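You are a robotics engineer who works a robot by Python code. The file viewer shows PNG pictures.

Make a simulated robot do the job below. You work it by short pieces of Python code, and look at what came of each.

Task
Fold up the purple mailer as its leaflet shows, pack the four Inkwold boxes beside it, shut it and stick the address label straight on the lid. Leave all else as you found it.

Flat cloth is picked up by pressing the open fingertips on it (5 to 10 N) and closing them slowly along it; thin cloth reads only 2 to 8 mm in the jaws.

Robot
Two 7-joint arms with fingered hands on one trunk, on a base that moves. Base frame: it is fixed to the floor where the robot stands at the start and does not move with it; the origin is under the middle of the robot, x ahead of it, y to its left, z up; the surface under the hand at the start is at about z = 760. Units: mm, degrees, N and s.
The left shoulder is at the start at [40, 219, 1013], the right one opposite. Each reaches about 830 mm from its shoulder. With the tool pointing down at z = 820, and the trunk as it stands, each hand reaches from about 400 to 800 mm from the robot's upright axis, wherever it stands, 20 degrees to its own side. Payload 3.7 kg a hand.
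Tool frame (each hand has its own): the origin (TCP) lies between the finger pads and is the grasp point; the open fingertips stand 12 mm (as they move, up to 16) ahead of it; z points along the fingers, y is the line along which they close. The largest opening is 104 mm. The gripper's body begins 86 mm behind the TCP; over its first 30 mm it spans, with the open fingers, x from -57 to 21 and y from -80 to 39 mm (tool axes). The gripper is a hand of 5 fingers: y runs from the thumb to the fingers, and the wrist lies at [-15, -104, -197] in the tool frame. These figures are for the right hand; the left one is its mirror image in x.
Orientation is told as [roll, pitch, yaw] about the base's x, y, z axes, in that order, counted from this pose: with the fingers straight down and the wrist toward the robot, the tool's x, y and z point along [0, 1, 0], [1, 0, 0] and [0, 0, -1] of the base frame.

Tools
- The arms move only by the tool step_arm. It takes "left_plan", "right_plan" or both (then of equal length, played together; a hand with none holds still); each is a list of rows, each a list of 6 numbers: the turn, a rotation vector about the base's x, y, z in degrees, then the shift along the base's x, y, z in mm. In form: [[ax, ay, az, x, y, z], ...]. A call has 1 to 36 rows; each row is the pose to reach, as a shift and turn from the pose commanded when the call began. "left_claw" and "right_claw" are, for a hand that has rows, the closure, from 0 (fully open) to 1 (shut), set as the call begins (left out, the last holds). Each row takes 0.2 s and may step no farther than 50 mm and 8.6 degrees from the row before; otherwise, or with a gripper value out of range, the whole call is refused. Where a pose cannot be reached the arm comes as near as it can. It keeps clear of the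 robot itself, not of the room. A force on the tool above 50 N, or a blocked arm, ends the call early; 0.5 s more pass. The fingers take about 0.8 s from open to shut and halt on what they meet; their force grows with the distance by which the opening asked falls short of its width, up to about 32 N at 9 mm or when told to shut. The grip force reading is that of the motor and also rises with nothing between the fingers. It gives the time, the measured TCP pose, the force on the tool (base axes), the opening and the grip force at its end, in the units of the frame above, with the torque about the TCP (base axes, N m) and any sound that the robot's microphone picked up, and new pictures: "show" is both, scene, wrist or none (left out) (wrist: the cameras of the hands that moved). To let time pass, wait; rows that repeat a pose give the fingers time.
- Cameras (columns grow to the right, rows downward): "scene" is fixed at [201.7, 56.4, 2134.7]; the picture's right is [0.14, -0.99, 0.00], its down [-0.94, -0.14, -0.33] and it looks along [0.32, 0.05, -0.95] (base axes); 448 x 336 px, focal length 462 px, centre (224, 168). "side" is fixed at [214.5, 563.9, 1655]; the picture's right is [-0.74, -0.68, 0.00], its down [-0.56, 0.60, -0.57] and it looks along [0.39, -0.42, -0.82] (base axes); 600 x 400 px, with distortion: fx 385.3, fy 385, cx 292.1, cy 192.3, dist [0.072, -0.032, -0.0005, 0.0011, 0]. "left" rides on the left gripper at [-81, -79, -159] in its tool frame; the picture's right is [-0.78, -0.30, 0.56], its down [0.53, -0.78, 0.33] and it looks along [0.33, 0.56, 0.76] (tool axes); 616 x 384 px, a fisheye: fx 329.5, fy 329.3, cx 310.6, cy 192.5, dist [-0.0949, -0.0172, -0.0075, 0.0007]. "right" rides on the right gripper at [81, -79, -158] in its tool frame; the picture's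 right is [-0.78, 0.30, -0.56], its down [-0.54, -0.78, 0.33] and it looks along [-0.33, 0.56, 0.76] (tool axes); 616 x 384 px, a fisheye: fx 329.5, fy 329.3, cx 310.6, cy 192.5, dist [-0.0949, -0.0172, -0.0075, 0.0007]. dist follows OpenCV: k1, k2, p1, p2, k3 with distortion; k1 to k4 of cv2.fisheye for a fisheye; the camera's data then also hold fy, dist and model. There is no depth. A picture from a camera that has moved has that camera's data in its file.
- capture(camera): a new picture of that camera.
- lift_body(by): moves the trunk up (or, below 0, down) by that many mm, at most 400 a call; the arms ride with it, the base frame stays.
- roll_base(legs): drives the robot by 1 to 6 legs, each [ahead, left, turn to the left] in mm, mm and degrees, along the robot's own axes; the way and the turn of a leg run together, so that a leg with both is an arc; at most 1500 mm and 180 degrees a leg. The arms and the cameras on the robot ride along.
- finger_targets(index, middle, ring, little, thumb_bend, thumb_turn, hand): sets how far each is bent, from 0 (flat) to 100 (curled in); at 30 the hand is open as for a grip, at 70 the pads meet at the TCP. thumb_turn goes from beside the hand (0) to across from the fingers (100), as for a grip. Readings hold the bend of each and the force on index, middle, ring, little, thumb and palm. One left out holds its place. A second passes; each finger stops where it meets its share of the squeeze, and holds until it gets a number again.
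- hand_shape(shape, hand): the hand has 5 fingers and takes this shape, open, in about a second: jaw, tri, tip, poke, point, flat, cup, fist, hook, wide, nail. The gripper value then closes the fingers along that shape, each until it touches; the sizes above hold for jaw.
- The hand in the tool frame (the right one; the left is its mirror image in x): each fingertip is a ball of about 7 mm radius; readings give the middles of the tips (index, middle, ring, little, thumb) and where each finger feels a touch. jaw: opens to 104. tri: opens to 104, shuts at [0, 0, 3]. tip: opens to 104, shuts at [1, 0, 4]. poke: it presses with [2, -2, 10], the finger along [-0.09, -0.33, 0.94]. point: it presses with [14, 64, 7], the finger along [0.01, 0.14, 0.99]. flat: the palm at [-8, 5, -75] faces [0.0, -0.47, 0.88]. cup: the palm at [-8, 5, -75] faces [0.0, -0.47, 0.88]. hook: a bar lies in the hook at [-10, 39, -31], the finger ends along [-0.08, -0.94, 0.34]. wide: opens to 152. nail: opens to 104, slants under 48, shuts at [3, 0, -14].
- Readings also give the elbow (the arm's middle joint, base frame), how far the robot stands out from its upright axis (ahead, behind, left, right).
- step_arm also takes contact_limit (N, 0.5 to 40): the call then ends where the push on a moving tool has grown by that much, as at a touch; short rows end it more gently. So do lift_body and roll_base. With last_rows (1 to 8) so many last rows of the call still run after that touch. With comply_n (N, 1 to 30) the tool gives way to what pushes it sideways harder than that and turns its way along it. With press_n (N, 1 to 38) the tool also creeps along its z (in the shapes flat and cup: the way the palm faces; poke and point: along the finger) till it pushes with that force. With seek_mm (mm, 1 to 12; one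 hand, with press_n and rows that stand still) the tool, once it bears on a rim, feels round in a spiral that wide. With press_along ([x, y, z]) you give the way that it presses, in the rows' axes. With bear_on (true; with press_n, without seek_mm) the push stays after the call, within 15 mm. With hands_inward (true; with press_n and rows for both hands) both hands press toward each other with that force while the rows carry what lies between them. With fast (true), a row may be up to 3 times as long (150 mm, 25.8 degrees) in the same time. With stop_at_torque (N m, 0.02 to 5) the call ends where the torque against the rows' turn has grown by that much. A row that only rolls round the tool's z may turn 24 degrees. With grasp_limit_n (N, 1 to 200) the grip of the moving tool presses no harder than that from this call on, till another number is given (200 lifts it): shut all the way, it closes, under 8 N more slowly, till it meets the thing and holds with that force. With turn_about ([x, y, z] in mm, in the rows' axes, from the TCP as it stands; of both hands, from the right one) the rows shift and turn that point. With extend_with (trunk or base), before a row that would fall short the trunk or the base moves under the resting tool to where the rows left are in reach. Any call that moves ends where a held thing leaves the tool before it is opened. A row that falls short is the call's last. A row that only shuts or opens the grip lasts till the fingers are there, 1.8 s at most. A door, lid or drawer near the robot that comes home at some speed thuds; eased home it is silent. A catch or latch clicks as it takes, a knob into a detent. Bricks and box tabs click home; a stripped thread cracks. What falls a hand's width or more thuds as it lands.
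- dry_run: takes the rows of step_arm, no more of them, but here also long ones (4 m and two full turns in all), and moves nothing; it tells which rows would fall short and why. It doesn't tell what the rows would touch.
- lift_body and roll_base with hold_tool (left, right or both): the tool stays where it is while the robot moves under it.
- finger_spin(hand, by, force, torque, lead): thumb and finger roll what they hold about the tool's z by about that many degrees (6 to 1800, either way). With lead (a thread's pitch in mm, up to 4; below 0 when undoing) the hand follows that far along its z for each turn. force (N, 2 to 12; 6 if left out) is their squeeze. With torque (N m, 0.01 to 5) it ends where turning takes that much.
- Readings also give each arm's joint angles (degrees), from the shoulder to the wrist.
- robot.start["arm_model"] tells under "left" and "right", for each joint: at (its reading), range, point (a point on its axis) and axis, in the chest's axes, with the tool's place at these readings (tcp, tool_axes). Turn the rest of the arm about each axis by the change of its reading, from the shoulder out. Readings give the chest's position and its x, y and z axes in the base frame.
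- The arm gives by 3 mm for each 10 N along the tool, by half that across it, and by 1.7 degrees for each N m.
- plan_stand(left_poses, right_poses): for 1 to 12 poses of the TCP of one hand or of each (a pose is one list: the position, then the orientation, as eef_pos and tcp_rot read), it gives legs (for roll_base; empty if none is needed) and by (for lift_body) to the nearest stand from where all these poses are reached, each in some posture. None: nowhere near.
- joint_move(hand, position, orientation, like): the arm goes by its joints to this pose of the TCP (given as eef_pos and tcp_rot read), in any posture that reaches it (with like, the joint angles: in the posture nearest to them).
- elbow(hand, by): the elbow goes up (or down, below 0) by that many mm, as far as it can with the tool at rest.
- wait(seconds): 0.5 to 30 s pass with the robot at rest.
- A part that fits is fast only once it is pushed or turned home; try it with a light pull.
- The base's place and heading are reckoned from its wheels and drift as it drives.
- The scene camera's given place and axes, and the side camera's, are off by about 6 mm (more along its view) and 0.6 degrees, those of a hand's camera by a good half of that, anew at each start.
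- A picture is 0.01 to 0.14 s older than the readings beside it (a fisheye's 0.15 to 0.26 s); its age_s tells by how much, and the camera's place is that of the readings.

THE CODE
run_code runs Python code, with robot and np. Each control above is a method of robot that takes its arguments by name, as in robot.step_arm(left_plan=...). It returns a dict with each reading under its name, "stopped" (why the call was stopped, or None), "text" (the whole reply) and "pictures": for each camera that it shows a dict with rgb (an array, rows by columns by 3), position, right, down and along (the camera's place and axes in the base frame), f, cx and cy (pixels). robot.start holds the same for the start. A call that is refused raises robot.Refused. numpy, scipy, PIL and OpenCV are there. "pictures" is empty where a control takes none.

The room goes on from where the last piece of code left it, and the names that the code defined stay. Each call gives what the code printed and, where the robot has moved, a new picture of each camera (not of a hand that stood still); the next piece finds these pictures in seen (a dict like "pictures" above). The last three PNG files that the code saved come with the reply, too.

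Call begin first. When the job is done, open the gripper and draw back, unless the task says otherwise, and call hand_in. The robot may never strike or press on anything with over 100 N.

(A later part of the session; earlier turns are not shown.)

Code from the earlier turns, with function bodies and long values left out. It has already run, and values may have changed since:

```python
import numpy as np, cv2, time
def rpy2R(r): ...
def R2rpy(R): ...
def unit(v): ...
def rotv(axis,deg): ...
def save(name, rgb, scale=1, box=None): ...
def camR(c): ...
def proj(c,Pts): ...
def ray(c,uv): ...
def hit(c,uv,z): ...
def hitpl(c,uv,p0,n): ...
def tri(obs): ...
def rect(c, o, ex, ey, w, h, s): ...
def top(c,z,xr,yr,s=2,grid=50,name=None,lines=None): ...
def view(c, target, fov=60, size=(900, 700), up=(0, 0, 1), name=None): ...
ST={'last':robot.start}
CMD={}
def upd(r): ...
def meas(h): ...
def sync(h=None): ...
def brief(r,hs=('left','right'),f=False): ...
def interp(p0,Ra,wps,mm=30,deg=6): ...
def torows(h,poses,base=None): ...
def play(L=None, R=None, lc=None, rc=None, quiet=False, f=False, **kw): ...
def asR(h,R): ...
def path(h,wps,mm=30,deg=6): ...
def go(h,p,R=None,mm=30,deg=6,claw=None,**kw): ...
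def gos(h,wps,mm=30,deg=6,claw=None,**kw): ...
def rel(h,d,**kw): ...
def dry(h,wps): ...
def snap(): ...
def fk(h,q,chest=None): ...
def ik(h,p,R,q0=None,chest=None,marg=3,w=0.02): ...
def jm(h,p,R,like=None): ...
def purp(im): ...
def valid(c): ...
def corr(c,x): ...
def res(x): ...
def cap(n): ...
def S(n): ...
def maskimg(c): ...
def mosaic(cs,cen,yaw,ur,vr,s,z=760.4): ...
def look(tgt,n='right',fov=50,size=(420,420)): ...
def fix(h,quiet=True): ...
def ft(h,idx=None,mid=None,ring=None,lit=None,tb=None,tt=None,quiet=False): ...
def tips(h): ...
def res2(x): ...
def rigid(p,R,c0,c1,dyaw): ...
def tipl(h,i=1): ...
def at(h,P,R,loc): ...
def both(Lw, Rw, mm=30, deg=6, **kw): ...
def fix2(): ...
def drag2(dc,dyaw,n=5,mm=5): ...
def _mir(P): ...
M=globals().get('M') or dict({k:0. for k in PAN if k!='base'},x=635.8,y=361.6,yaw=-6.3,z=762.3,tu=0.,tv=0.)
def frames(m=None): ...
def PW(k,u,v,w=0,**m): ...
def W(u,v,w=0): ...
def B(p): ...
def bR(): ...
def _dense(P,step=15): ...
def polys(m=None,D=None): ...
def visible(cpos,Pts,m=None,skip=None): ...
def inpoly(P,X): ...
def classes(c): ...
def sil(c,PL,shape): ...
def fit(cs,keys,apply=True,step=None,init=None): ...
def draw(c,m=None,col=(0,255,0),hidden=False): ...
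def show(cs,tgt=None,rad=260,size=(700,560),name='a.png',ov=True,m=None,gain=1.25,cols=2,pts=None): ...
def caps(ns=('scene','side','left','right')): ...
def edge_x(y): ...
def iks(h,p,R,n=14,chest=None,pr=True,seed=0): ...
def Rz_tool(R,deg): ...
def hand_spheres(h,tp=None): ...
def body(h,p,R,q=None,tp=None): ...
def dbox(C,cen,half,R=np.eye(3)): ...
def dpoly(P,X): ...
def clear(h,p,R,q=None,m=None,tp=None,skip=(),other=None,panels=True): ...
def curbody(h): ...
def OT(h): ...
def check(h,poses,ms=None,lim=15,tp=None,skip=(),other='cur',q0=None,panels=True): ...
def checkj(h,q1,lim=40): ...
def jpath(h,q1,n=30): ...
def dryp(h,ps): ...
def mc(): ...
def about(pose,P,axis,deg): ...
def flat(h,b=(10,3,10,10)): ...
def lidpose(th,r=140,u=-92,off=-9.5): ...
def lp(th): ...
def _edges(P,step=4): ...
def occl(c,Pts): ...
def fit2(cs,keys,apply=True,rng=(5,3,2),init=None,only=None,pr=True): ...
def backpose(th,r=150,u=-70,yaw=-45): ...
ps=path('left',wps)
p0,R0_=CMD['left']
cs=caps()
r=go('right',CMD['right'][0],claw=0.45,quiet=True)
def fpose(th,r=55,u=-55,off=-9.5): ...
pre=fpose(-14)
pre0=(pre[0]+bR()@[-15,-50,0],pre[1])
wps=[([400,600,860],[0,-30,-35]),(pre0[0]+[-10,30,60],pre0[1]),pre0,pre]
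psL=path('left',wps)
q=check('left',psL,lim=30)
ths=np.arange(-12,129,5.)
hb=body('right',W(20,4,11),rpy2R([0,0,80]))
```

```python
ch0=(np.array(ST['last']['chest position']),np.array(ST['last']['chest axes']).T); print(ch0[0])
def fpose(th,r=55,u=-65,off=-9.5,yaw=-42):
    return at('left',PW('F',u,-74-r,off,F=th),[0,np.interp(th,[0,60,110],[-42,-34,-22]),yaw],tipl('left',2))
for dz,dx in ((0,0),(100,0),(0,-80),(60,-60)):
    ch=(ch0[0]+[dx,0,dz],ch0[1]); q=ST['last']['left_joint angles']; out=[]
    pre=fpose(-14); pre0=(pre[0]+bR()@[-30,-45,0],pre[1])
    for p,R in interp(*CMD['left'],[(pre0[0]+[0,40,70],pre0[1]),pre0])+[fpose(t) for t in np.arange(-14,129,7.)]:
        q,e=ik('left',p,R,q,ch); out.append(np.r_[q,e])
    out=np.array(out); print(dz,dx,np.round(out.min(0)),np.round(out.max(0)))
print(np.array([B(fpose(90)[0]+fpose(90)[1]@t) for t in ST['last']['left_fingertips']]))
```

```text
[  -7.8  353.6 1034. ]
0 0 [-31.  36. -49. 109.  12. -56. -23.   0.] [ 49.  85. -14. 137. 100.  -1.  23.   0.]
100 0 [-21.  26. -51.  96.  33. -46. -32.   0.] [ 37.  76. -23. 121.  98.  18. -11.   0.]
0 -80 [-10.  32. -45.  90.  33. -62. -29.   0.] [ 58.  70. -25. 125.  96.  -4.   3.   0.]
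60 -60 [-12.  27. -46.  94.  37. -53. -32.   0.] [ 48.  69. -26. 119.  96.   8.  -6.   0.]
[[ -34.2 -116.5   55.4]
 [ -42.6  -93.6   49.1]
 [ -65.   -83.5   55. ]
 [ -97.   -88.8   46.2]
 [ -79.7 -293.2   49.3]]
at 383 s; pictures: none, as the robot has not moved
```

```python
r=upd(robot.lift_body(by=60)); sync(); print(r['chest position'])
def hold(h,P,R,n=18,hi=95,mm=25):
    R=asR(h,R); P=np.array(P,float)
    ps=path(h,[(P+[0,0,hi],R),(P+[0,0,8],R)],mm=mm); check(h,ps,lim=12)
    r=play(**{h[0].upper():ps},quiet=True)
    if r['stopped'] or 'out of reach' in r['text']: return r
    fix(h); r=play(**{h[0].upper():path(h,[(P+[0,0,-6],R)],mm=2)},contact_limit=3,quiet=True)
    r=play(**{h[0].upper():[CMD[h]]*7},press_n=n,press_along=[0,0,-1],bear_on=True,f=True); print(B(tips(h)))
    return r
r=hold('right',W(20,9,12),[0,0,85],n=20)
pre=fpose(-14); pre0=(pre[0]+bR()@[-30,-45,0],pre[1])
psL=path('left',[(pre0[0]+[0,60,90],pre0[1]),pre0,pre]); q=check('left',psL,lim=30)
ths=np.arange(-12,129,5.)
check('left',[fpose(t) for t in ths],ms=[dict(F=max(t,0)) for t in ths],lim=25,q0=q)
if dryp('left',psL+[fpose(t) for t in ths]):
    r=play(L=psL,quiet=True); r=fix('left'); brief(r,f=True); print(B(tips('left')))
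```

```text
[-7.6, 353.7, 1095.2]
right n=13 ikerr 0 (42, 'J2', 12) [ 77.  19. -88.  58. 112. -58. -58.] table:10(tip1@12) base:9(tip1@12) B:6(f3@12) lid:3(f3@8) fR:11(wrist@12) tuck:6(palm@8)
t=389.7 stop=stopped in row 6 (right hand): the force on the tool changed by as much as was asked; the commanded pose now lies on the row's line, as far along as the tool got
  R p=[558.2 314.8 775.1] rpy=[-0.2  0.  85.2] F=[ 0.8 -0.6  0.8] w=57.5 g=0.0
  >> right joints allow a turn about the tool's z of: [30.0, -30.0]
  >> stopped in row 6 (right hand): the force on the tool changed by as much as was asked; the commanded pose now lies on the row's line, as far along as the tool got
t=391.6 stop=None
  R p=[559.4 315.5 775. ] rpy=[-0.4 -0.4 85.1] F=[-3.  -4.2 20.5] w=57.1 g=0.1
    ff=[5.1 5.5 0.  0.1 9.8 0. ] bend=[ 49.  48.  48.  48.  48. 100.] q=[ 76.1  19.4 -88.3  57.7 111.9 -57.  -58.7]
  >> right joints allow a turn about the tool's z of: [30.0, -30.0]
[[-16.4  10.    9.2]
 [-14.3  26.7   9.7]
 [-12.6  43.3  12.5]
 [-11.9  58.9  26.2]
 [ 56.    5.6   9.1]]
left n=16 ikerr 0 (13, 'J4', 6) [-10.  34. -39. 105.  28.   4.  -8.] F:13(f3@15) eFL:14(f3@15)
left n=29 ikerr 0 (18, 'J4', 22) [  5.  32. -28. 122.  33. -49.  -1.] F:1(tip2@27) eFL:6(f3@3)
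every row is in reach
t=396.7 stop=None
  L p=[356.9 403.  656.6] rpy=[ -0.1 -42.1 -42. ] F=[ 1.2 -0.1 -0.1] w=168.5 g=0.0
    ff=[0.  0.1 0.1 0.  0.  0. ] bend=[ 0.  3.  0. 10.  0.  3.] q=[-11.   32.8 -37.6 104.7   6.6   3.6  11.8]
  R p=[557.9 316.8 774.6] rpy=[-0.4 -0.1 85. ] F=[-0.7  0.7 20.3] w=53.5 g=0.0
    ff=[ 5.3  0.4  0.   0.1 14.3  0.1] bend=[ 49.  49.  48.  48.  50. 100.] q=[ 76.2  19.1 -88.4  57.5 111.7 -56.9 -58.4]
  >> left joints allow a turn about the tool's z of: [130.0, -50.0]
[[ -33.2 -156.5  -22.3]
 [ -40.6 -132.8  -25.7]
 [ -63.9 -123.5  -22.4]
 [ -93.5 -126.5  -37.9]
 [ -73.7 -328.3  -69.2]]
at 397 s; pictures: scene, right, left, side
```

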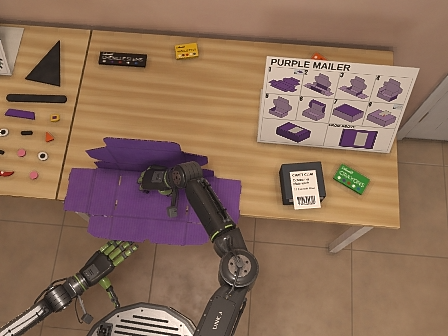

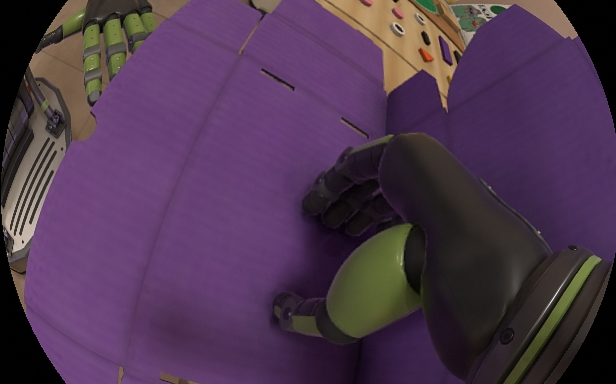

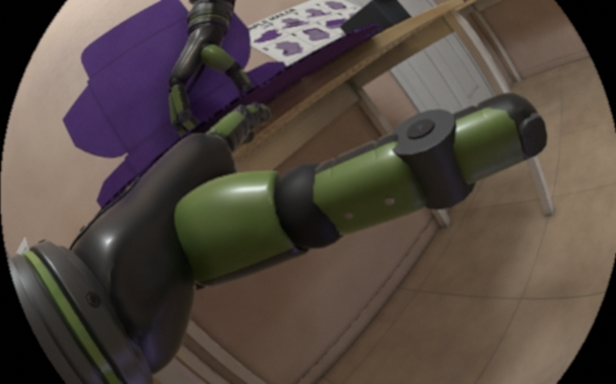

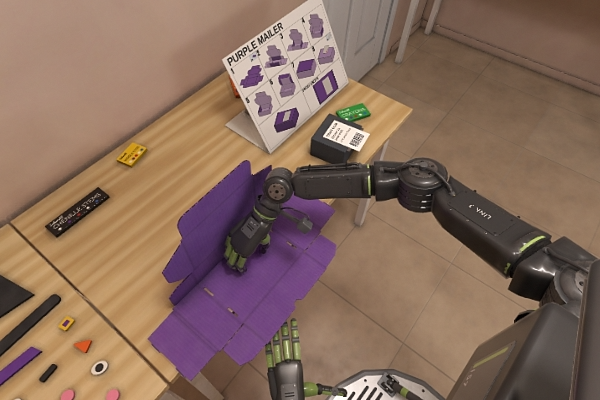

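```python
def sweep(h,posef,a0,a1,step=10,sub=3,log=True,**kw):
    n=max(1,int(round(abs(a1-a0)/step))); A=np.linspace(a0,a1,n+1)
    for s,e in zip(A[:-1],A[1:]):
        r=play(**{h[0].upper():[posef(t) for t in np.linspace(s,e,sub+1)[1:]]},quiet=True,**kw)
        if log: print('%.0f'%e,'F',np.array(r[h+'_contact_force'])@bR(),'ff',np.array(r[h+'_finger forces']),'oF',np.array(r[OT(h)+'_contact_force'])@bR(),[l for l in r['text'].split('\n') if 'sound' in l or 'click' in l or 'heard' in l])
        if r['stopped'] or 'out of reach' in r['text']: return r
    return r
r=sweep('left',fpose,-14,60,step=7.4)
cs=caps(); fit(cs,['F'],init=dict(F=55)); fit2(cs,['x','y','yaw','F','eFL','eFR','B','lid'])
print(B(tips('left')))
show([cs[1],cs[3]],W(-20,-60,40),rad=200)
```

```text
-7 F [ 0.   0.5 -0.7] ff [0.1 0.1 0.1 0.1 0.  0. ] oF [-1.3 -0.1 20.4] []
1 F [-0.1 -1.6 -0.4] ff [0.  0.1 0.  0.1 0.  0. ] oF [-1.6 -0.6 20. ] []
8 F [ 0.2 -0.9 -3.8] ff [0.  0.  3.5 0.  0.1 0. ] oF [-0.2 -0.2 20.3] []
16 F [-0.1  0.4 -4.4] ff [0.  0.  3.7 0.1 0.1 0. ] oF [-1.9  0.  20.2] []
23 F [-2.  -1.6 -3.2] ff [0.  0.  3.8 0.1 0.1 0. ] oF [ 0.1  0.6 20.8] []
30 F [ 0.8 -3.5 -5.2] ff [0.  2.9 2.6 0.  0.  0. ] oF [-0.8  0.5 19.9] []
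38 F [ 0.6 -3.9 -5.2] ff [0.1 2.6 3.1 0.  0.1 0. ] oF [-1.  -0.4 19.6] []
45 F [ 2.  -4.2 -3. ] ff [0.  0.9 4.6 0.  0.  0. ] oF [-1.3  1.  19. ] []
53 F [ 1.2 -3.3 -3.2] ff [0.  0.  4.4 0.  0.  0. ] oF [-1.8  0.4 20.1] []
60 F [ 2.4 -5.2 -1.4] ff [0.  0.  6.  0.  0.1 0. ] oF [-2.3  2.8 19.1] []
fit {'F': 59.5} 33900
fit2 x=551.8 y=333.7 yaw=2.9 F=55.7 eFL=2.0 eFR=-3.8 B=92.3 lid=-1.2 n 1787 med 0.37
[[ -27.1 -153.5   55.1]
 [ -35.5 -129.8   50.6]
 [ -60.6 -118.1   49.1]
 [ -89.1 -125.2   42.8]
 [ -70.2 -329.1   29.1]]
at 409 s; pictures: scene, left, side, a.png
```

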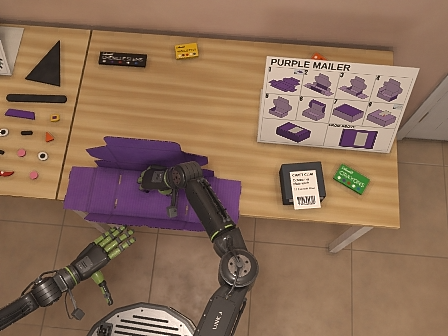

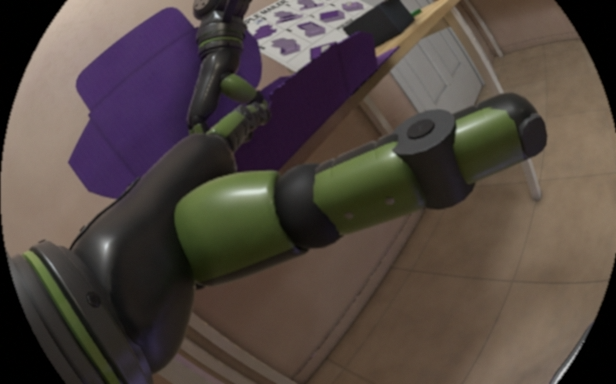

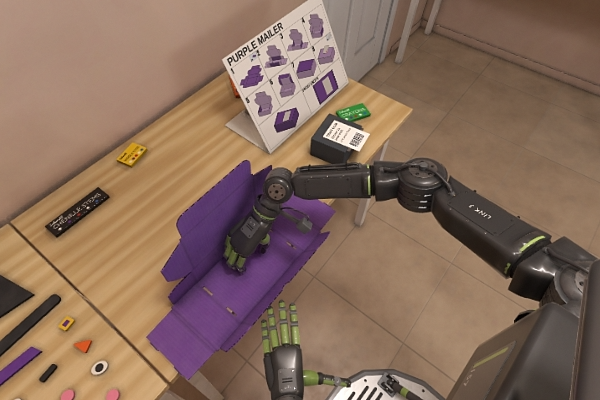

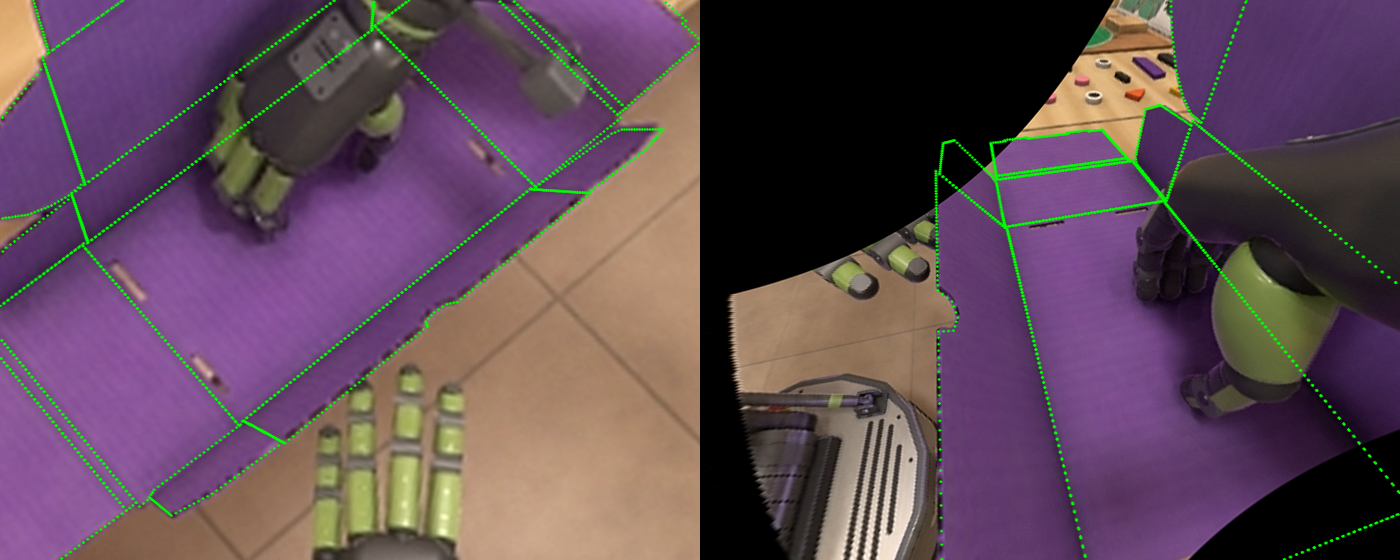

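```python
M.update(eFL=0,eFR=0)
r=sweep('left',fpose,60,116,step=8)
cs=caps(); fit(cs,['F'],init=dict(F=110)); fit2(cs,['x','y','yaw','F','B','lid'])
print(B(tips('left')),B(tips('right')))
show([cs[1],cs[3]],W(-20,-60,40),rad=200,name='b.png')
r=sweep('left',fpose,112,56,step=8)
cs=caps(); fit(cs,['F'],init=dict(F=75)); fit2(cs,['x','y','yaw','F','B','lid'])
```

```text
68 F [ 1.3 -3.7 -2.2] ff [0.  0.  4.9 0.  0.  0. ] oF [-2.7  2.5 18.8] []
76 F [ 1.8 -4.9  0.6] ff [0.  0.  4.3 0.  0.  0. ] oF [-1.1  2.4 18.9] []
84 F [ 1.8 -3.9 -1.1] ff [0.1 0.  4.7 0.1 0.  0. ] oF [-1.8  2.2 19.8] []
92 F [ 1.3 -4.2 -0.7] ff [0.1 0.  4.3 0.  0.1 0. ] oF [-2.1  1.7 20. ] []
100 F [ 0.4 -4.5 -0.6] ff [0.  0.  3.6 0.  0.  0. ] oF [-0.9  0.9 19.8] []
108 F [ 2.4 -4.6 -0.1] ff [0.  0.  3.4 0.1 0.  0. ] oF [-1.7  0.7 19.8] []
116 F [ 1.3 -2.8 -0.2] ff [0.  0.1 3.  0.1 0.1 0.1] oF [-1.8  1.4 20.3] []
fit {'F': 105.0} 30554
fit2 x=549.9 y=333.8 yaw=2.7 F=108.8 B=90.4 lid=0.8 n 1653 med 0.28
[[ -29.5  -94.4   55.7]
 [ -38.8  -71.6   49.2]
 [ -58.2  -59.7   61.4]
 [ -94.1  -65.    53.1]
 [ -72.7 -271.7   60.6]] [[-19.8   9.2   7.9]
 [-17.6  24.2   8.3]
 [-16.9  41.4  11.6]
 [-16.4  56.9  25.2]
 [ 47.1   4.3   8.8]]
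104 F [ 1.2 -2.9  0.1] ff [0.  0.1 3.  0.  0.  0.1] oF [-2.2  1.2 19.6] []
96 F [ 0.7 -0.9  0.8] ff [0.1 0.  1.8 0.  0.  0. ] oF [-1.4  1.8 19.7] []
88 F [-0.3 -1.8 -1.4] ff [0.  0.1 0.8 0.1 0.1 0. ] oF [-1.4  1.5 19.9] []
80 F [-0.2 -0.4  0.3] ff [0.  0.  0.6 0.  0.1 0.1] oF [-0.9  0.9 19.9] []
72 F [0.  0.5 0. ] ff [0.  0.  0.1 0.  0.1 0. ] oF [-0.3  1.1 20.7] []
64 F [ 0.5 -0.4  0.4] ff [0.  0.1 0.  0.1 0.  0. ] oF [-1.6  2.1 19.6] []
56 F [ 0.5 -0.4  0.3] ff [0.1 0.  0.  0.  0.  0. ] oF [-1.7  1.1 19.5] []
fit {'F': 75.5} 32904
fit2 x=551.7 y=333.8 yaw=2.8 F=74.5 B=91.9 lid=-0.8 n 1897 med 0.45
at 427 s; pictures: scene, left, side, b.png
```

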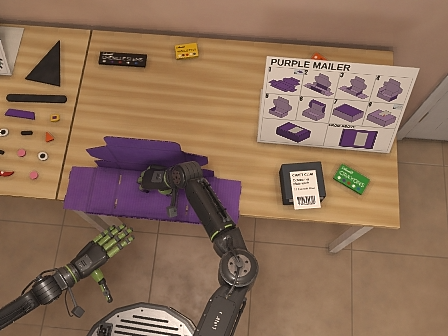

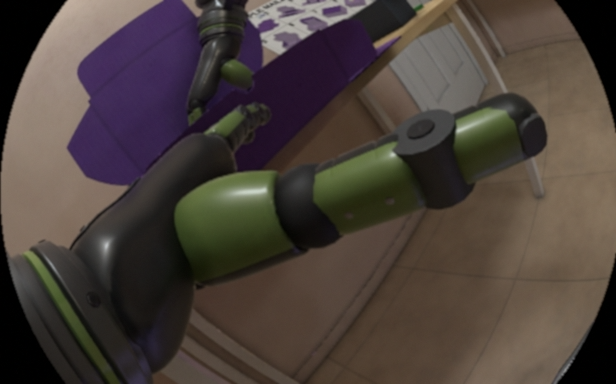

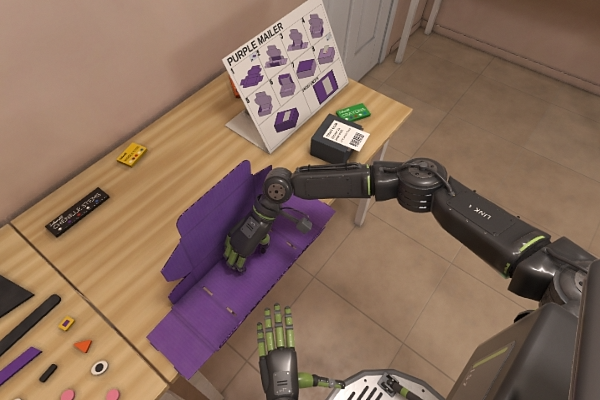

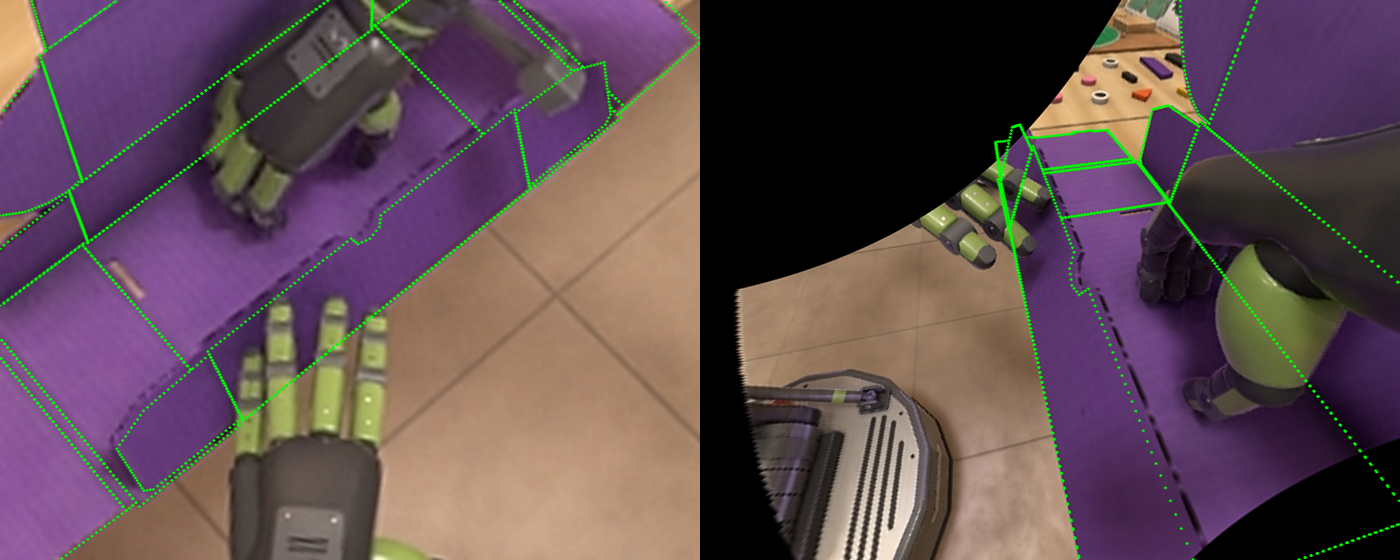

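```python
def ftrial(th):
    r=play(L=[fpose(t) for t in np.linspace(62,th,18)]+[fpose(th)]*2,quiet=True); print(r['left_finger forces'])
    r=play(L=[fpose(t) for t in np.linspace(th,62,12)]+[fpose(62)]*3,quiet=True)
    cs=caps(); fit(cs,['F'],init=dict(F=85),step=(4,2,1)); fit2(cs,['x','y','yaw','z','F','B','lid']); return cs
cs=ftrial(123)
show([cs[1],cs[3]],W(-20,-60,40),rad=200)
```

```text
[0.1, 0.0, 2.7, 0.0, 0.0, 0.0]
fit {'F': 83.0} 30140
fit2 x=550.1 y=333.9 yaw=2.6 z=760.8 F=85.0 B=90.0 lid=1.1 n 2032 med 0.30
at 435 s; pictures: scene, side, a.png
```

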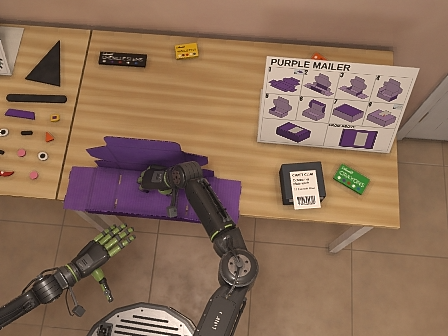

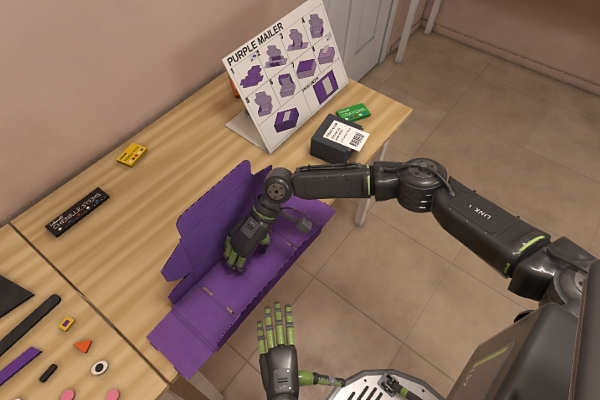

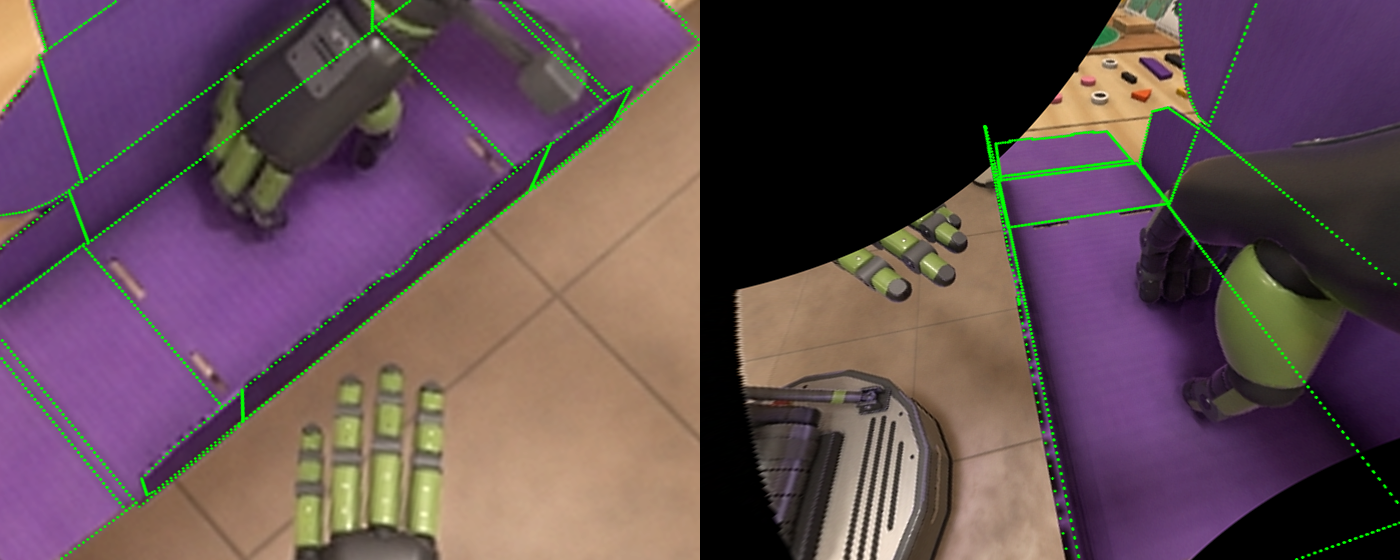

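```python
cs=ftrial(124.5)
r=gos('left',[(CMD['left'][0]+bR()@[-60,-10,40],None),([400,620,860],[0,-20,-50])],f=True)
cs=caps(); fit2(cs,['x','y','yaw','z','F','B','lid','eFL','eFR','eBL','eBR','fL','fR','tuck'])
show([cs[2],cs[3]],W(-100,0,40),rad=200)
```

```text
[0.0, 0.0, 0.0, 3.0, 0.0, 0.1]
fit {'F': 86.0} 30218
fit2 x=549.3 y=334.1 yaw=2.6 z=759.8 F=87.1 B=88.9 lid=2.3 n 1952 med 0.36
t=445.8 stop=None
  L p=[402.  617.1 857.4] rpy=[  0.  -20.  -49.8] F=[1.  0.1 1.1] w=168.5 g=0.1
    ff=[0.1 0.1 0.1 0.  0.1 0. ] bend=[0. 3. 0. 0. 0. 3.] q=[ 44.3  89.1 -62.1 120.3 117.8 -23.7 -44.7]
  >> left joints allow a turn about the tool's z of: [180.0, 0.0]
fit2 x=549.0 y=334.3 yaw=2.7 z=762.7 F=87.3 B=90.0 lid=1.3(?2) eFL=0.3 eFR=0.0 eBL=-0.2 eBR=-0.6(?4) fL=9.5 fR=1.5(?3) tuck=1.5 n 2041 med 0.30
at 446 s; pictures: scene, left, side, a.png
```

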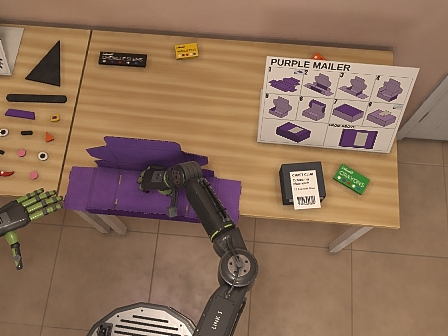

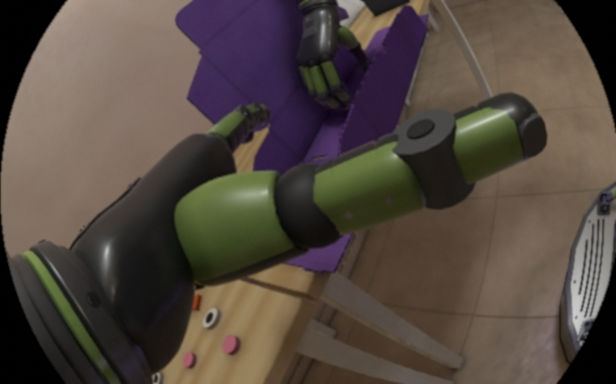

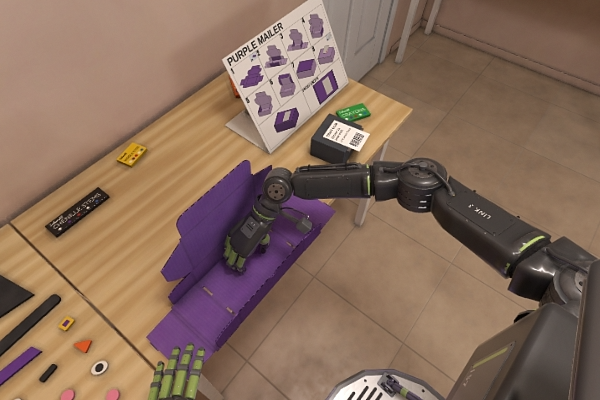

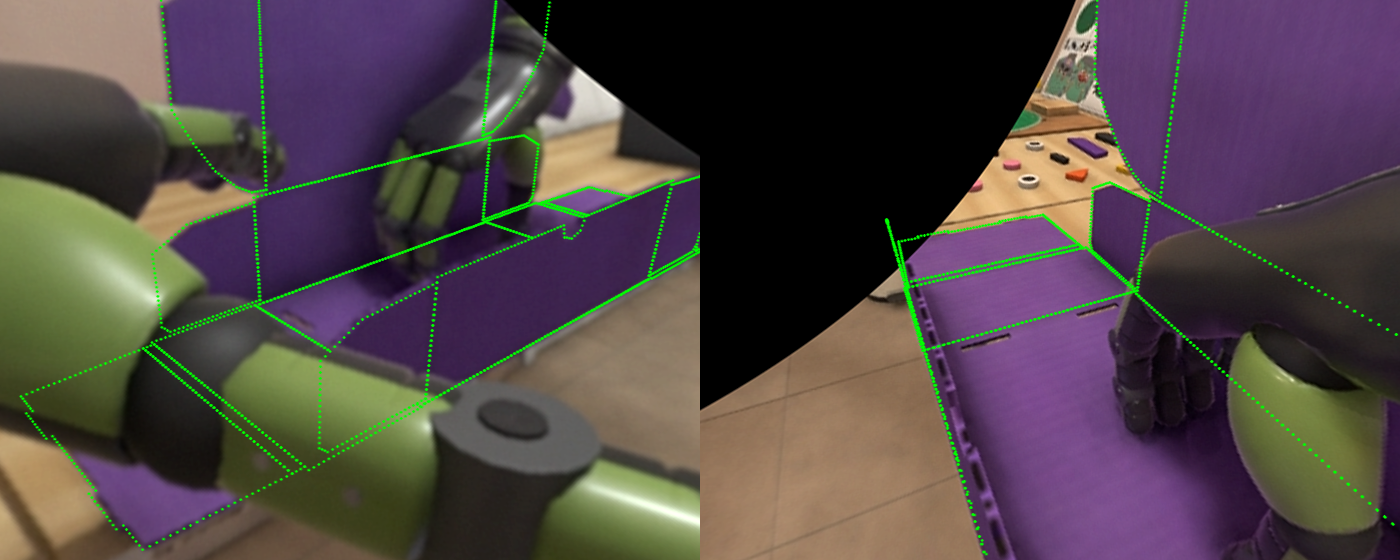

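```python
for i in range(3): ft('left',0,100,100,100,0,0,quiet=i<2)
def earpose(ear,ph,r=55,hh=20,off=-9.5,pit=12):
    h='left' if ear[2]=='L' else 'right'; su=-1 if h=='left' else 1; sv=-1 if ear[1]=='F' else 1
    P=PW(ear,su*(113.4+r),sv*(74+hh),off,**{ear:ph,'F':90,'B':90})
    yaw=np.interp(ph,[0,70,128],[55,75,100]) if sv<0 else np.interp(ph,[0,50,128],[103,85,65])
    return at(h,P,[0,pit,M['yaw']+su*yaw],tipl(h,0))
phs=np.arange(-15,131,5.)
pre=earpose('eFL',-18)
psL=path('left',[(pre[0]+[0,20,70],pre[1]),pre]); q=check('left',psL,lim=25)
check('left',[earpose('eFL',t) for t in phs],ms=[dict(eFL=max(t,0)) for t in phs],lim=25,q0=q)
dryp('left',psL+[earpose('eFL',t) for t in phs])
```

```text
left [0.0, 95.0, 95.0, 88.0, 0.0, 2.0] [[-12.2, 96.3, -25.4], [9.9, -15.4, -48.8], [24.7, -18.0, -53.7], [39.4, -22.4, -42.4], [-106.7, -45.8, -90.4]] [0.0, 0.1, 0.1, 0.1, 0.0, 0.1] None
left n=9 ikerr 0 (23, 'J4', 1) [ 54.  64. -68. 116.  73. -62.  -2.] eFL:15(tip0@7) SL:25(tip0@8)
left n=30 ikerr 0 (28, 'J4', 0) [ 69.  28. -69.  61.  92. -81. -70.] table:15(tip0@12) base:13(tip0@23) eFL:0(tip0@3) eBL:23(f3@29) SL:13(tip0@5) tL:22(tip0@5) fL:4(palm@29)
every row is in reach
at 450 s; pictures: scene, side
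```

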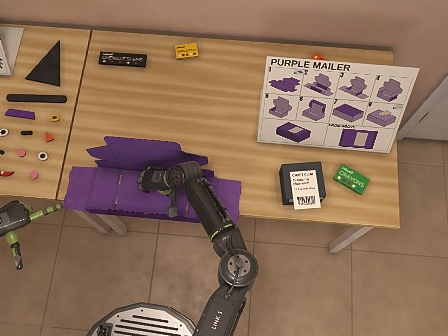

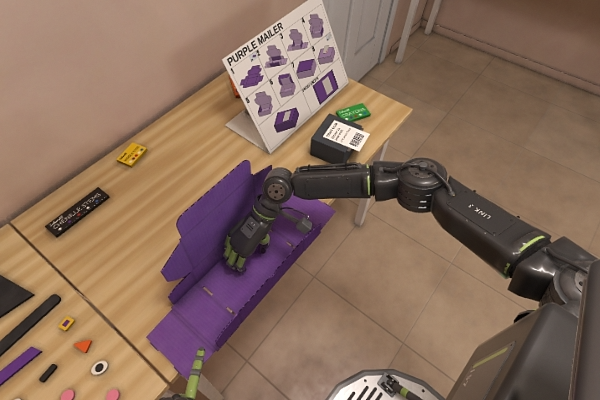

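```python
def earpose(ear,ph,r=55,hh=20,off=-9.5,pit=12):
    h='left' if ear[2]=='L' else 'right'; su=-1 if h=='left' else 1; sv=-1 if ear[1]=='F' else 1
    P=PW(ear,su*(113.4+r),sv*(74+hh),off,**{ear:ph,'F':90,'B':90,'z':762.3})
    yaw=np.interp(ph,[0,70,128],[55,75,90]) if sv<0 else np.interp(ph,[0,50,128],[103,85,68])
    return at(h,P,[0,pit,M['yaw']+su*yaw],tipl(h,0))
r=play(L=psL,quiet=True); fix('left')
ep=lambda t: earpose('eFL',t)
r=sweep('left',ep,-18,122,step=14,sub=4)
cs=caps(); fit2(cs,['eFL','F'],init=dict(eFL=115)); print(B(tips('left'))[0])
show([cs[1],cs[3]],W(-110,-30,40),rad=130,name='b.png')
r=play(L=[ep(t) for t in np.linspace(120,55,14)],quiet=True)
cs=caps(); fit(cs,['eFL'],init=dict(eFL=80,F=87)); fit2(cs,['eFL','F','B'])
show([cs[1],cs[3]],W(-110,-30,40),rad=130)
```

```text
-4 F [ 0.1 -0.2  0.1] ff [0.  0.  0.1 0.1 0.  0. ] oF [-0.9 -0.8 21. ] []
10 F [ 0.7 -1.3  0.4] ff [0.5 0.  0.  0.  0.  0.1] oF [-1.3  0.8 20.7] []
24 F [-1.2 -0.4 -0.1] ff [1.3 0.1 0.1 0.  0.  0. ] oF [-0.3 -0.2 20.3] []
38 F [-1.  -0.6 -0.5] ff [1.4 0.  0.  0.  0.  0.1] oF [-1.2 -0.1 20.6] []
52 F [-0.5  0.3  0.2] ff [0.  0.1 0.1 0.1 0.1 0.1] oF [-0.4 -0.3 20.9] []
66 F [0.  0.7 0.6] ff [0. 0. 0. 0. 0. 0.] oF [-0.5 -0.2 20.7] []
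80 F [ 0.1 -0.3  0.3] ff [0.  0.  0.  0.  0.  0.1] oF [-0.9 -1.3 19.5] []
94 F [ 0.   0.1 -1. ] ff [0.  0.1 0.1 0.  0.1 0. ] oF [-0.3  0.4 20.1] []
108 F [0.1 0.3 0.3] ff [0.1 0.  0.1 0.1 0.  0.1] oF [-0.9  0.3 19.1] []
122 F [ 0.5 -0.9  0.3] ff [0.  0.  0.1 0.1 0.  0. ] oF [-1.2  0.6 19.4] []
fit2 eFL=112.9(?2) F=85.6 n 1588 med 0.34
[-92.4 -24.1  17.9]
fit {'eFL': 80} 32866
fit2 eFL=69.0(?2) F=86.6 B=89.9 n 1649 med 0.33
at 471 s; pictures: scene, left, side, b.png, a.png
```

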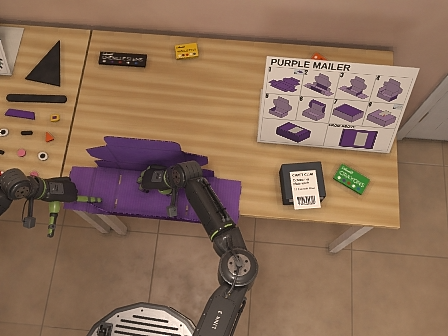

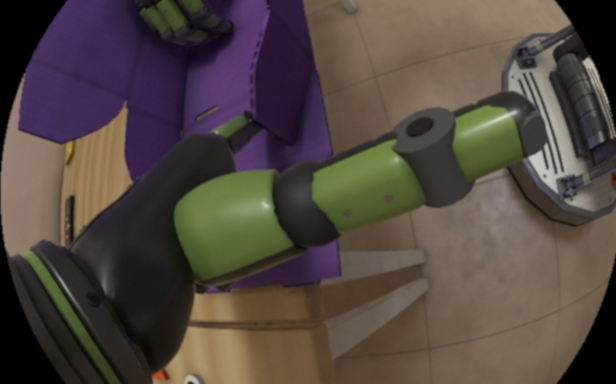

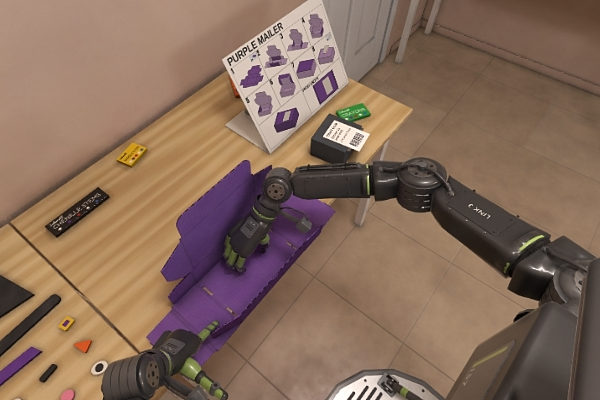

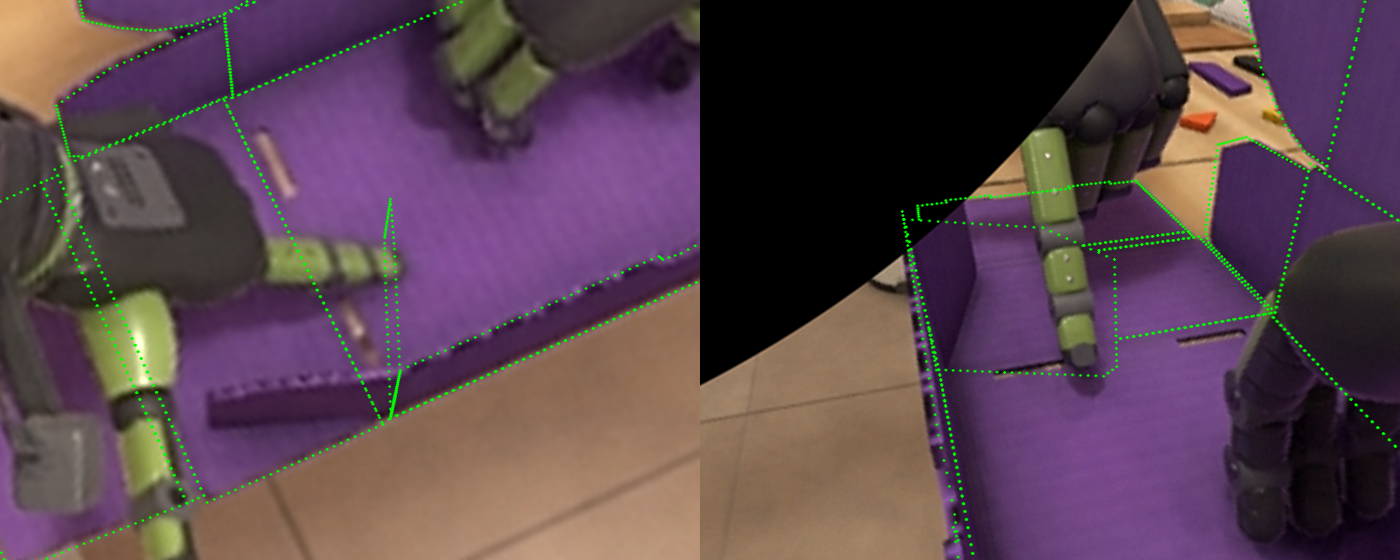

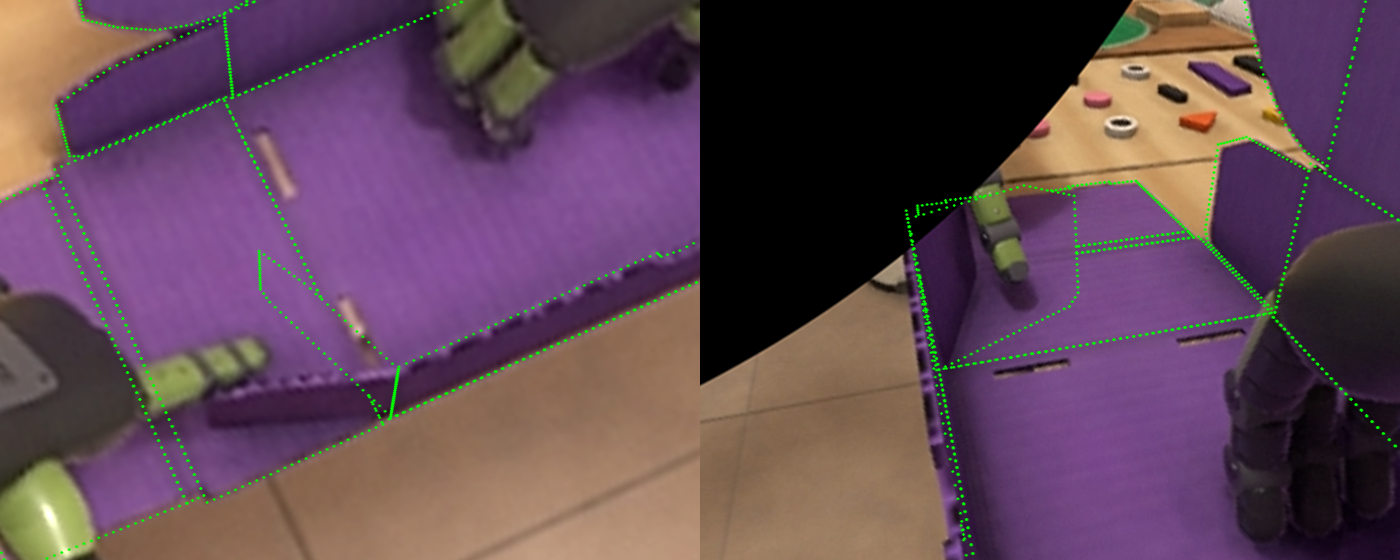

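```python
fit(cs,['eFL'],init=dict(eFL=20)); fit2(cs,['eFL','F'])
ep=lambda t: earpose('eFL',t,r=42)
pre=ep(-5); p0,R0_=CMD['left']
ps=path('left',[(p0+bR()@[-25,10,10],R0_),(p0+bR()@[-45,10,75],R0_),(pre[0]+[0,20,75],pre[1]),pre],mm=20); check('left',ps,lim=15)
r=play(L=ps,quiet=True); fix('left')
r=sweep('left',ep,-5,70,step=15,sub=4); print(B(tips('left'))[0],B(PW('eFL',-155.4,-94,-9.5,eFL=70)))
cs=caps(); fit(cs,['eFL'],init=dict(eFL=55)); fit2(cs,['eFL','F'])
show([cs[1],cs[3]],W(-110,-30,40),rad=130)
```

```text
fit {'eFL': 20} 32610
fit2 eFL=21.3 F=86.6 n 1723 med 0.33
left n=15 ikerr 0 (28, 'J4', 11) [ 53.  61. -65. 114.  72. -65.  -3.] eFL:11(f0@0)
10 F [-0.4  0.3  0. ] ff [0.1 0.1 0.1 0.  0.  0.1] oF [-1.9 -0.1 19.5] []
25 F [-0.  -0.3  0.3] ff [0.2 0.  0.  0.  0.1 0. ] oF [-1.   0.4 19.1] []
40 F [-0.9  0.4  0.7] ff [1.  0.1 0.1 0.  0.  0. ] oF [-0.1 -0.5 19.8] []
55 F [-0.3 -0.7 -0.8] ff [1.2 0.  0.2 0.1 0.  0. ] oF [-0.7 -0.4 19. ] []
70 F [-0.6  0.2 -0.3] ff [0.4 0.  0.  0.  0.  0. ] oF [-0.6  0.2 19.3] []
[-146.6  -38.5   15.2] [-136.7  -39.    22.5]
fit {'eFL': 57.0} 30772
fit2 eFL=60.0 F=87.6 n 1830 med 0.33
at 483 s; pictures: scene, left, side, a.png
```

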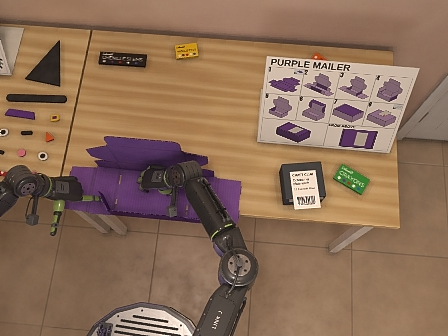

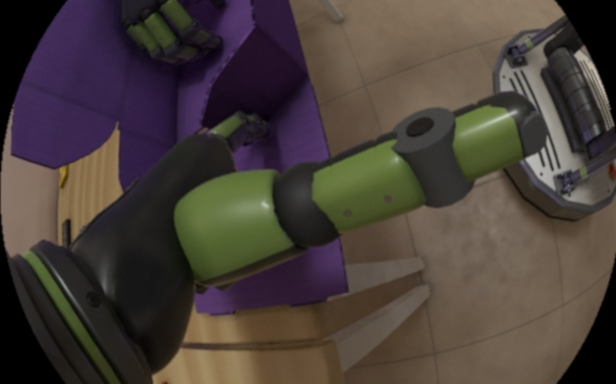

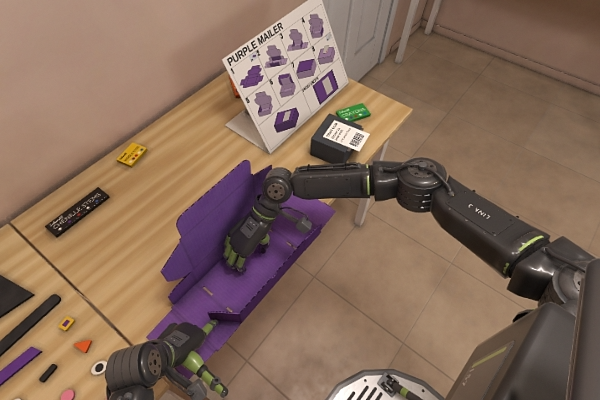

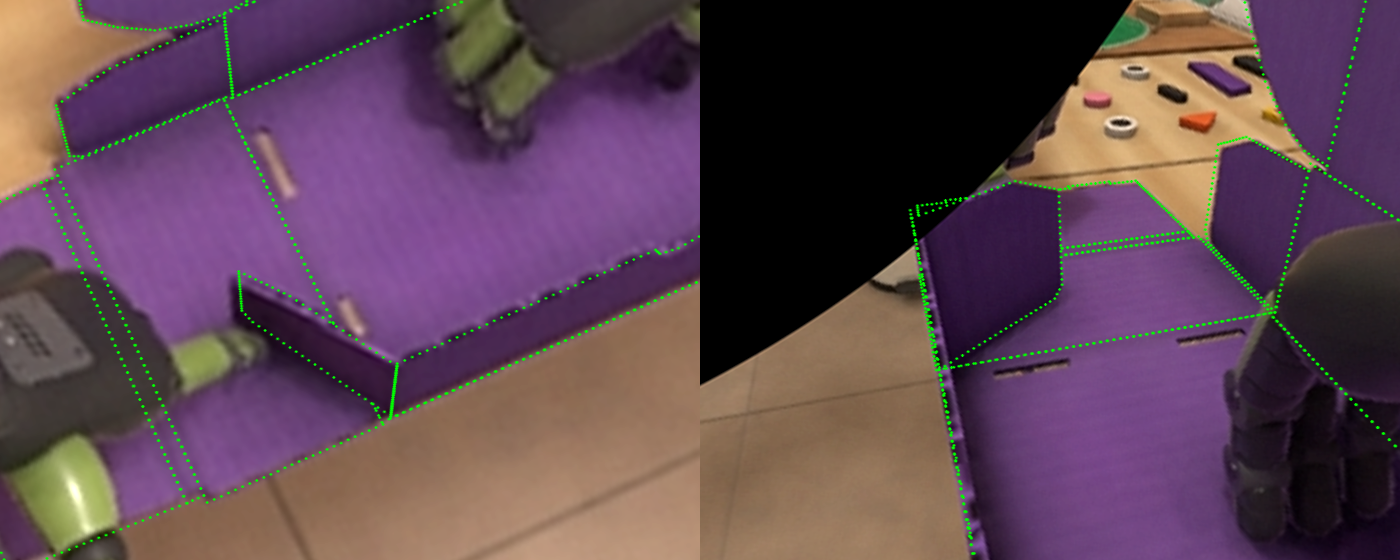

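```python
def earang(ear):
    h='left' if ear[2]=='L' else 'right'; su=-1 if h=='left' else 1; sv=-1 if ear[1]=='F' else 1
    t=B(tips(h)[0]); a=su*t[0]-113.4; b=-(sv*t[1]-74); rr=np.hypot(a,b)
    return np.degrees(np.arctan2(b,a)+np.arcsin(9/rr)),np.sqrt(rr*rr-81),t[2]
for a0,a1 in ((70,90),(90,110),(110,125)):
    r=sweep('left',ep,a0,a1,step=20,sub=5); print(np.round(earang('eFL')))
r=play(L=[ep(t) for t in np.linspace(120,50,12)],quiet=True)
cs=caps(); fit(cs,['eFL'],init=dict(eFL=80)); fit2(cs,['eFL','F'])
show([cs[1],cs[3]],W(-110,-30,40),rad=130)
```

```text
90 F [-0.3  0.9 -0.5] ff [1.1 0.  0.  0.  0.  0.1] oF [-0.1 -0.6 19.9] []
[102.  35.  23.]
110 F [-0.2  0.7  0.1] ff [0.4 0.  0.  0.  0.  0. ] oF [-1.2  0.6 19.7] []
[108.  58.  27.]
125 F [-2.5  3.5  1.6] ff [4.5 0.1 0.  0.1 0.  0. ] oF [-0.  -0.3 20.3] []
[150.  32.  29.]
fit {'eFL': 80} 35165
fit2 eFL=90.8(?2) F=88.9 n 1761 med 0.33
at 491 s; pictures: scene, left, side, a.png
```

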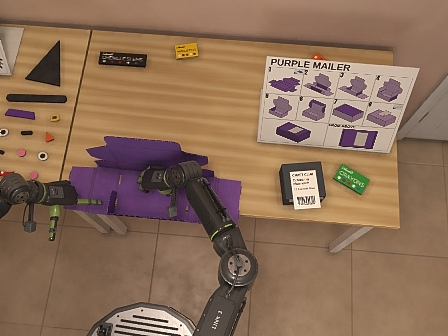

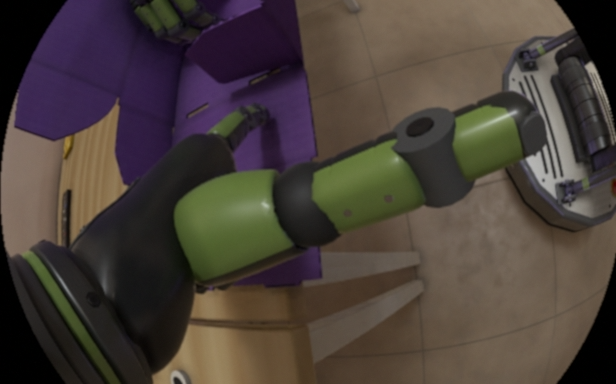

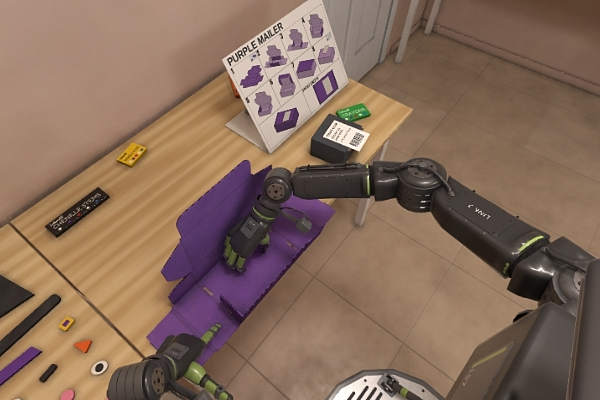

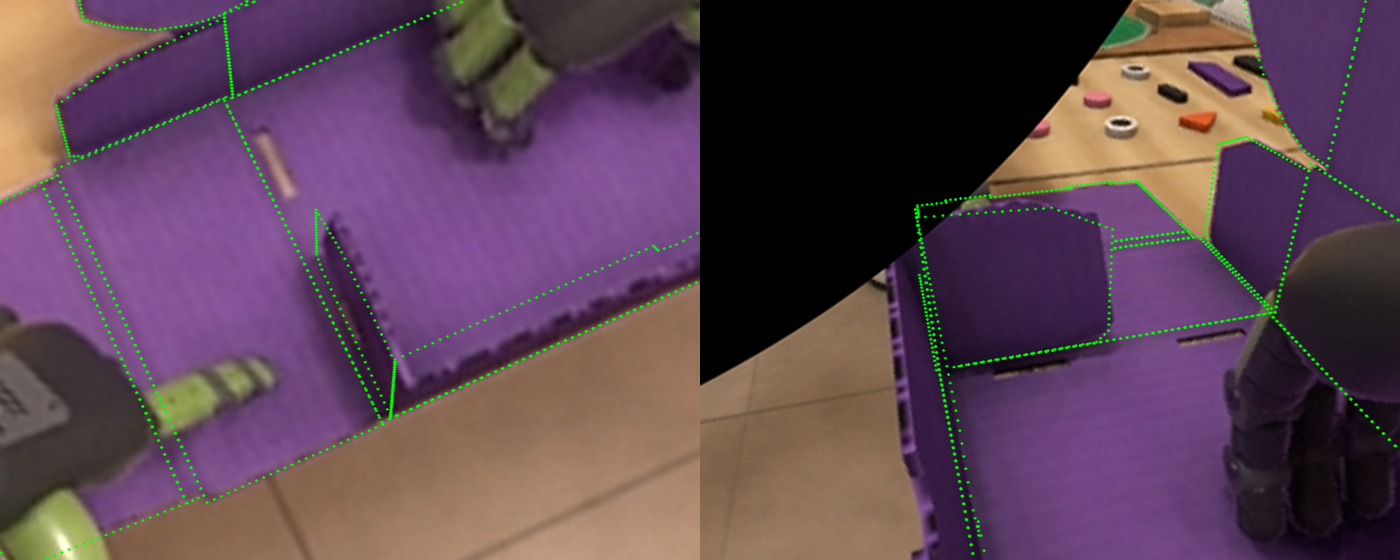

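```python
fit2(cs,['eFL','F'],init=dict(F=80,eFL=96)); fit2(cs,['x','y','yaw','eFL','F','B','eFR'])
show([cs[1],cs[3]],W(-110,-30,40),rad=130)
print(ST['last']['left_fingertips'])
```

```text
fit2 eFL=90.9 F=80.1 n 1881 med 0.31
fit2 x=551.1 y=332.0 yaw=2.9 eFL=89.0 F=78.4 B=90.3 eFR=-2.2(?2) n 1958 med 0.39
[[-10.6, 97.1, -25.1], [10.4, -6.4, -57.0], [24.6, -9.7, -62.6], [38.5, -9.8, -67.3], [-106.7, -45.8, -90.4]]
at 491 s; pictures: a.png
```

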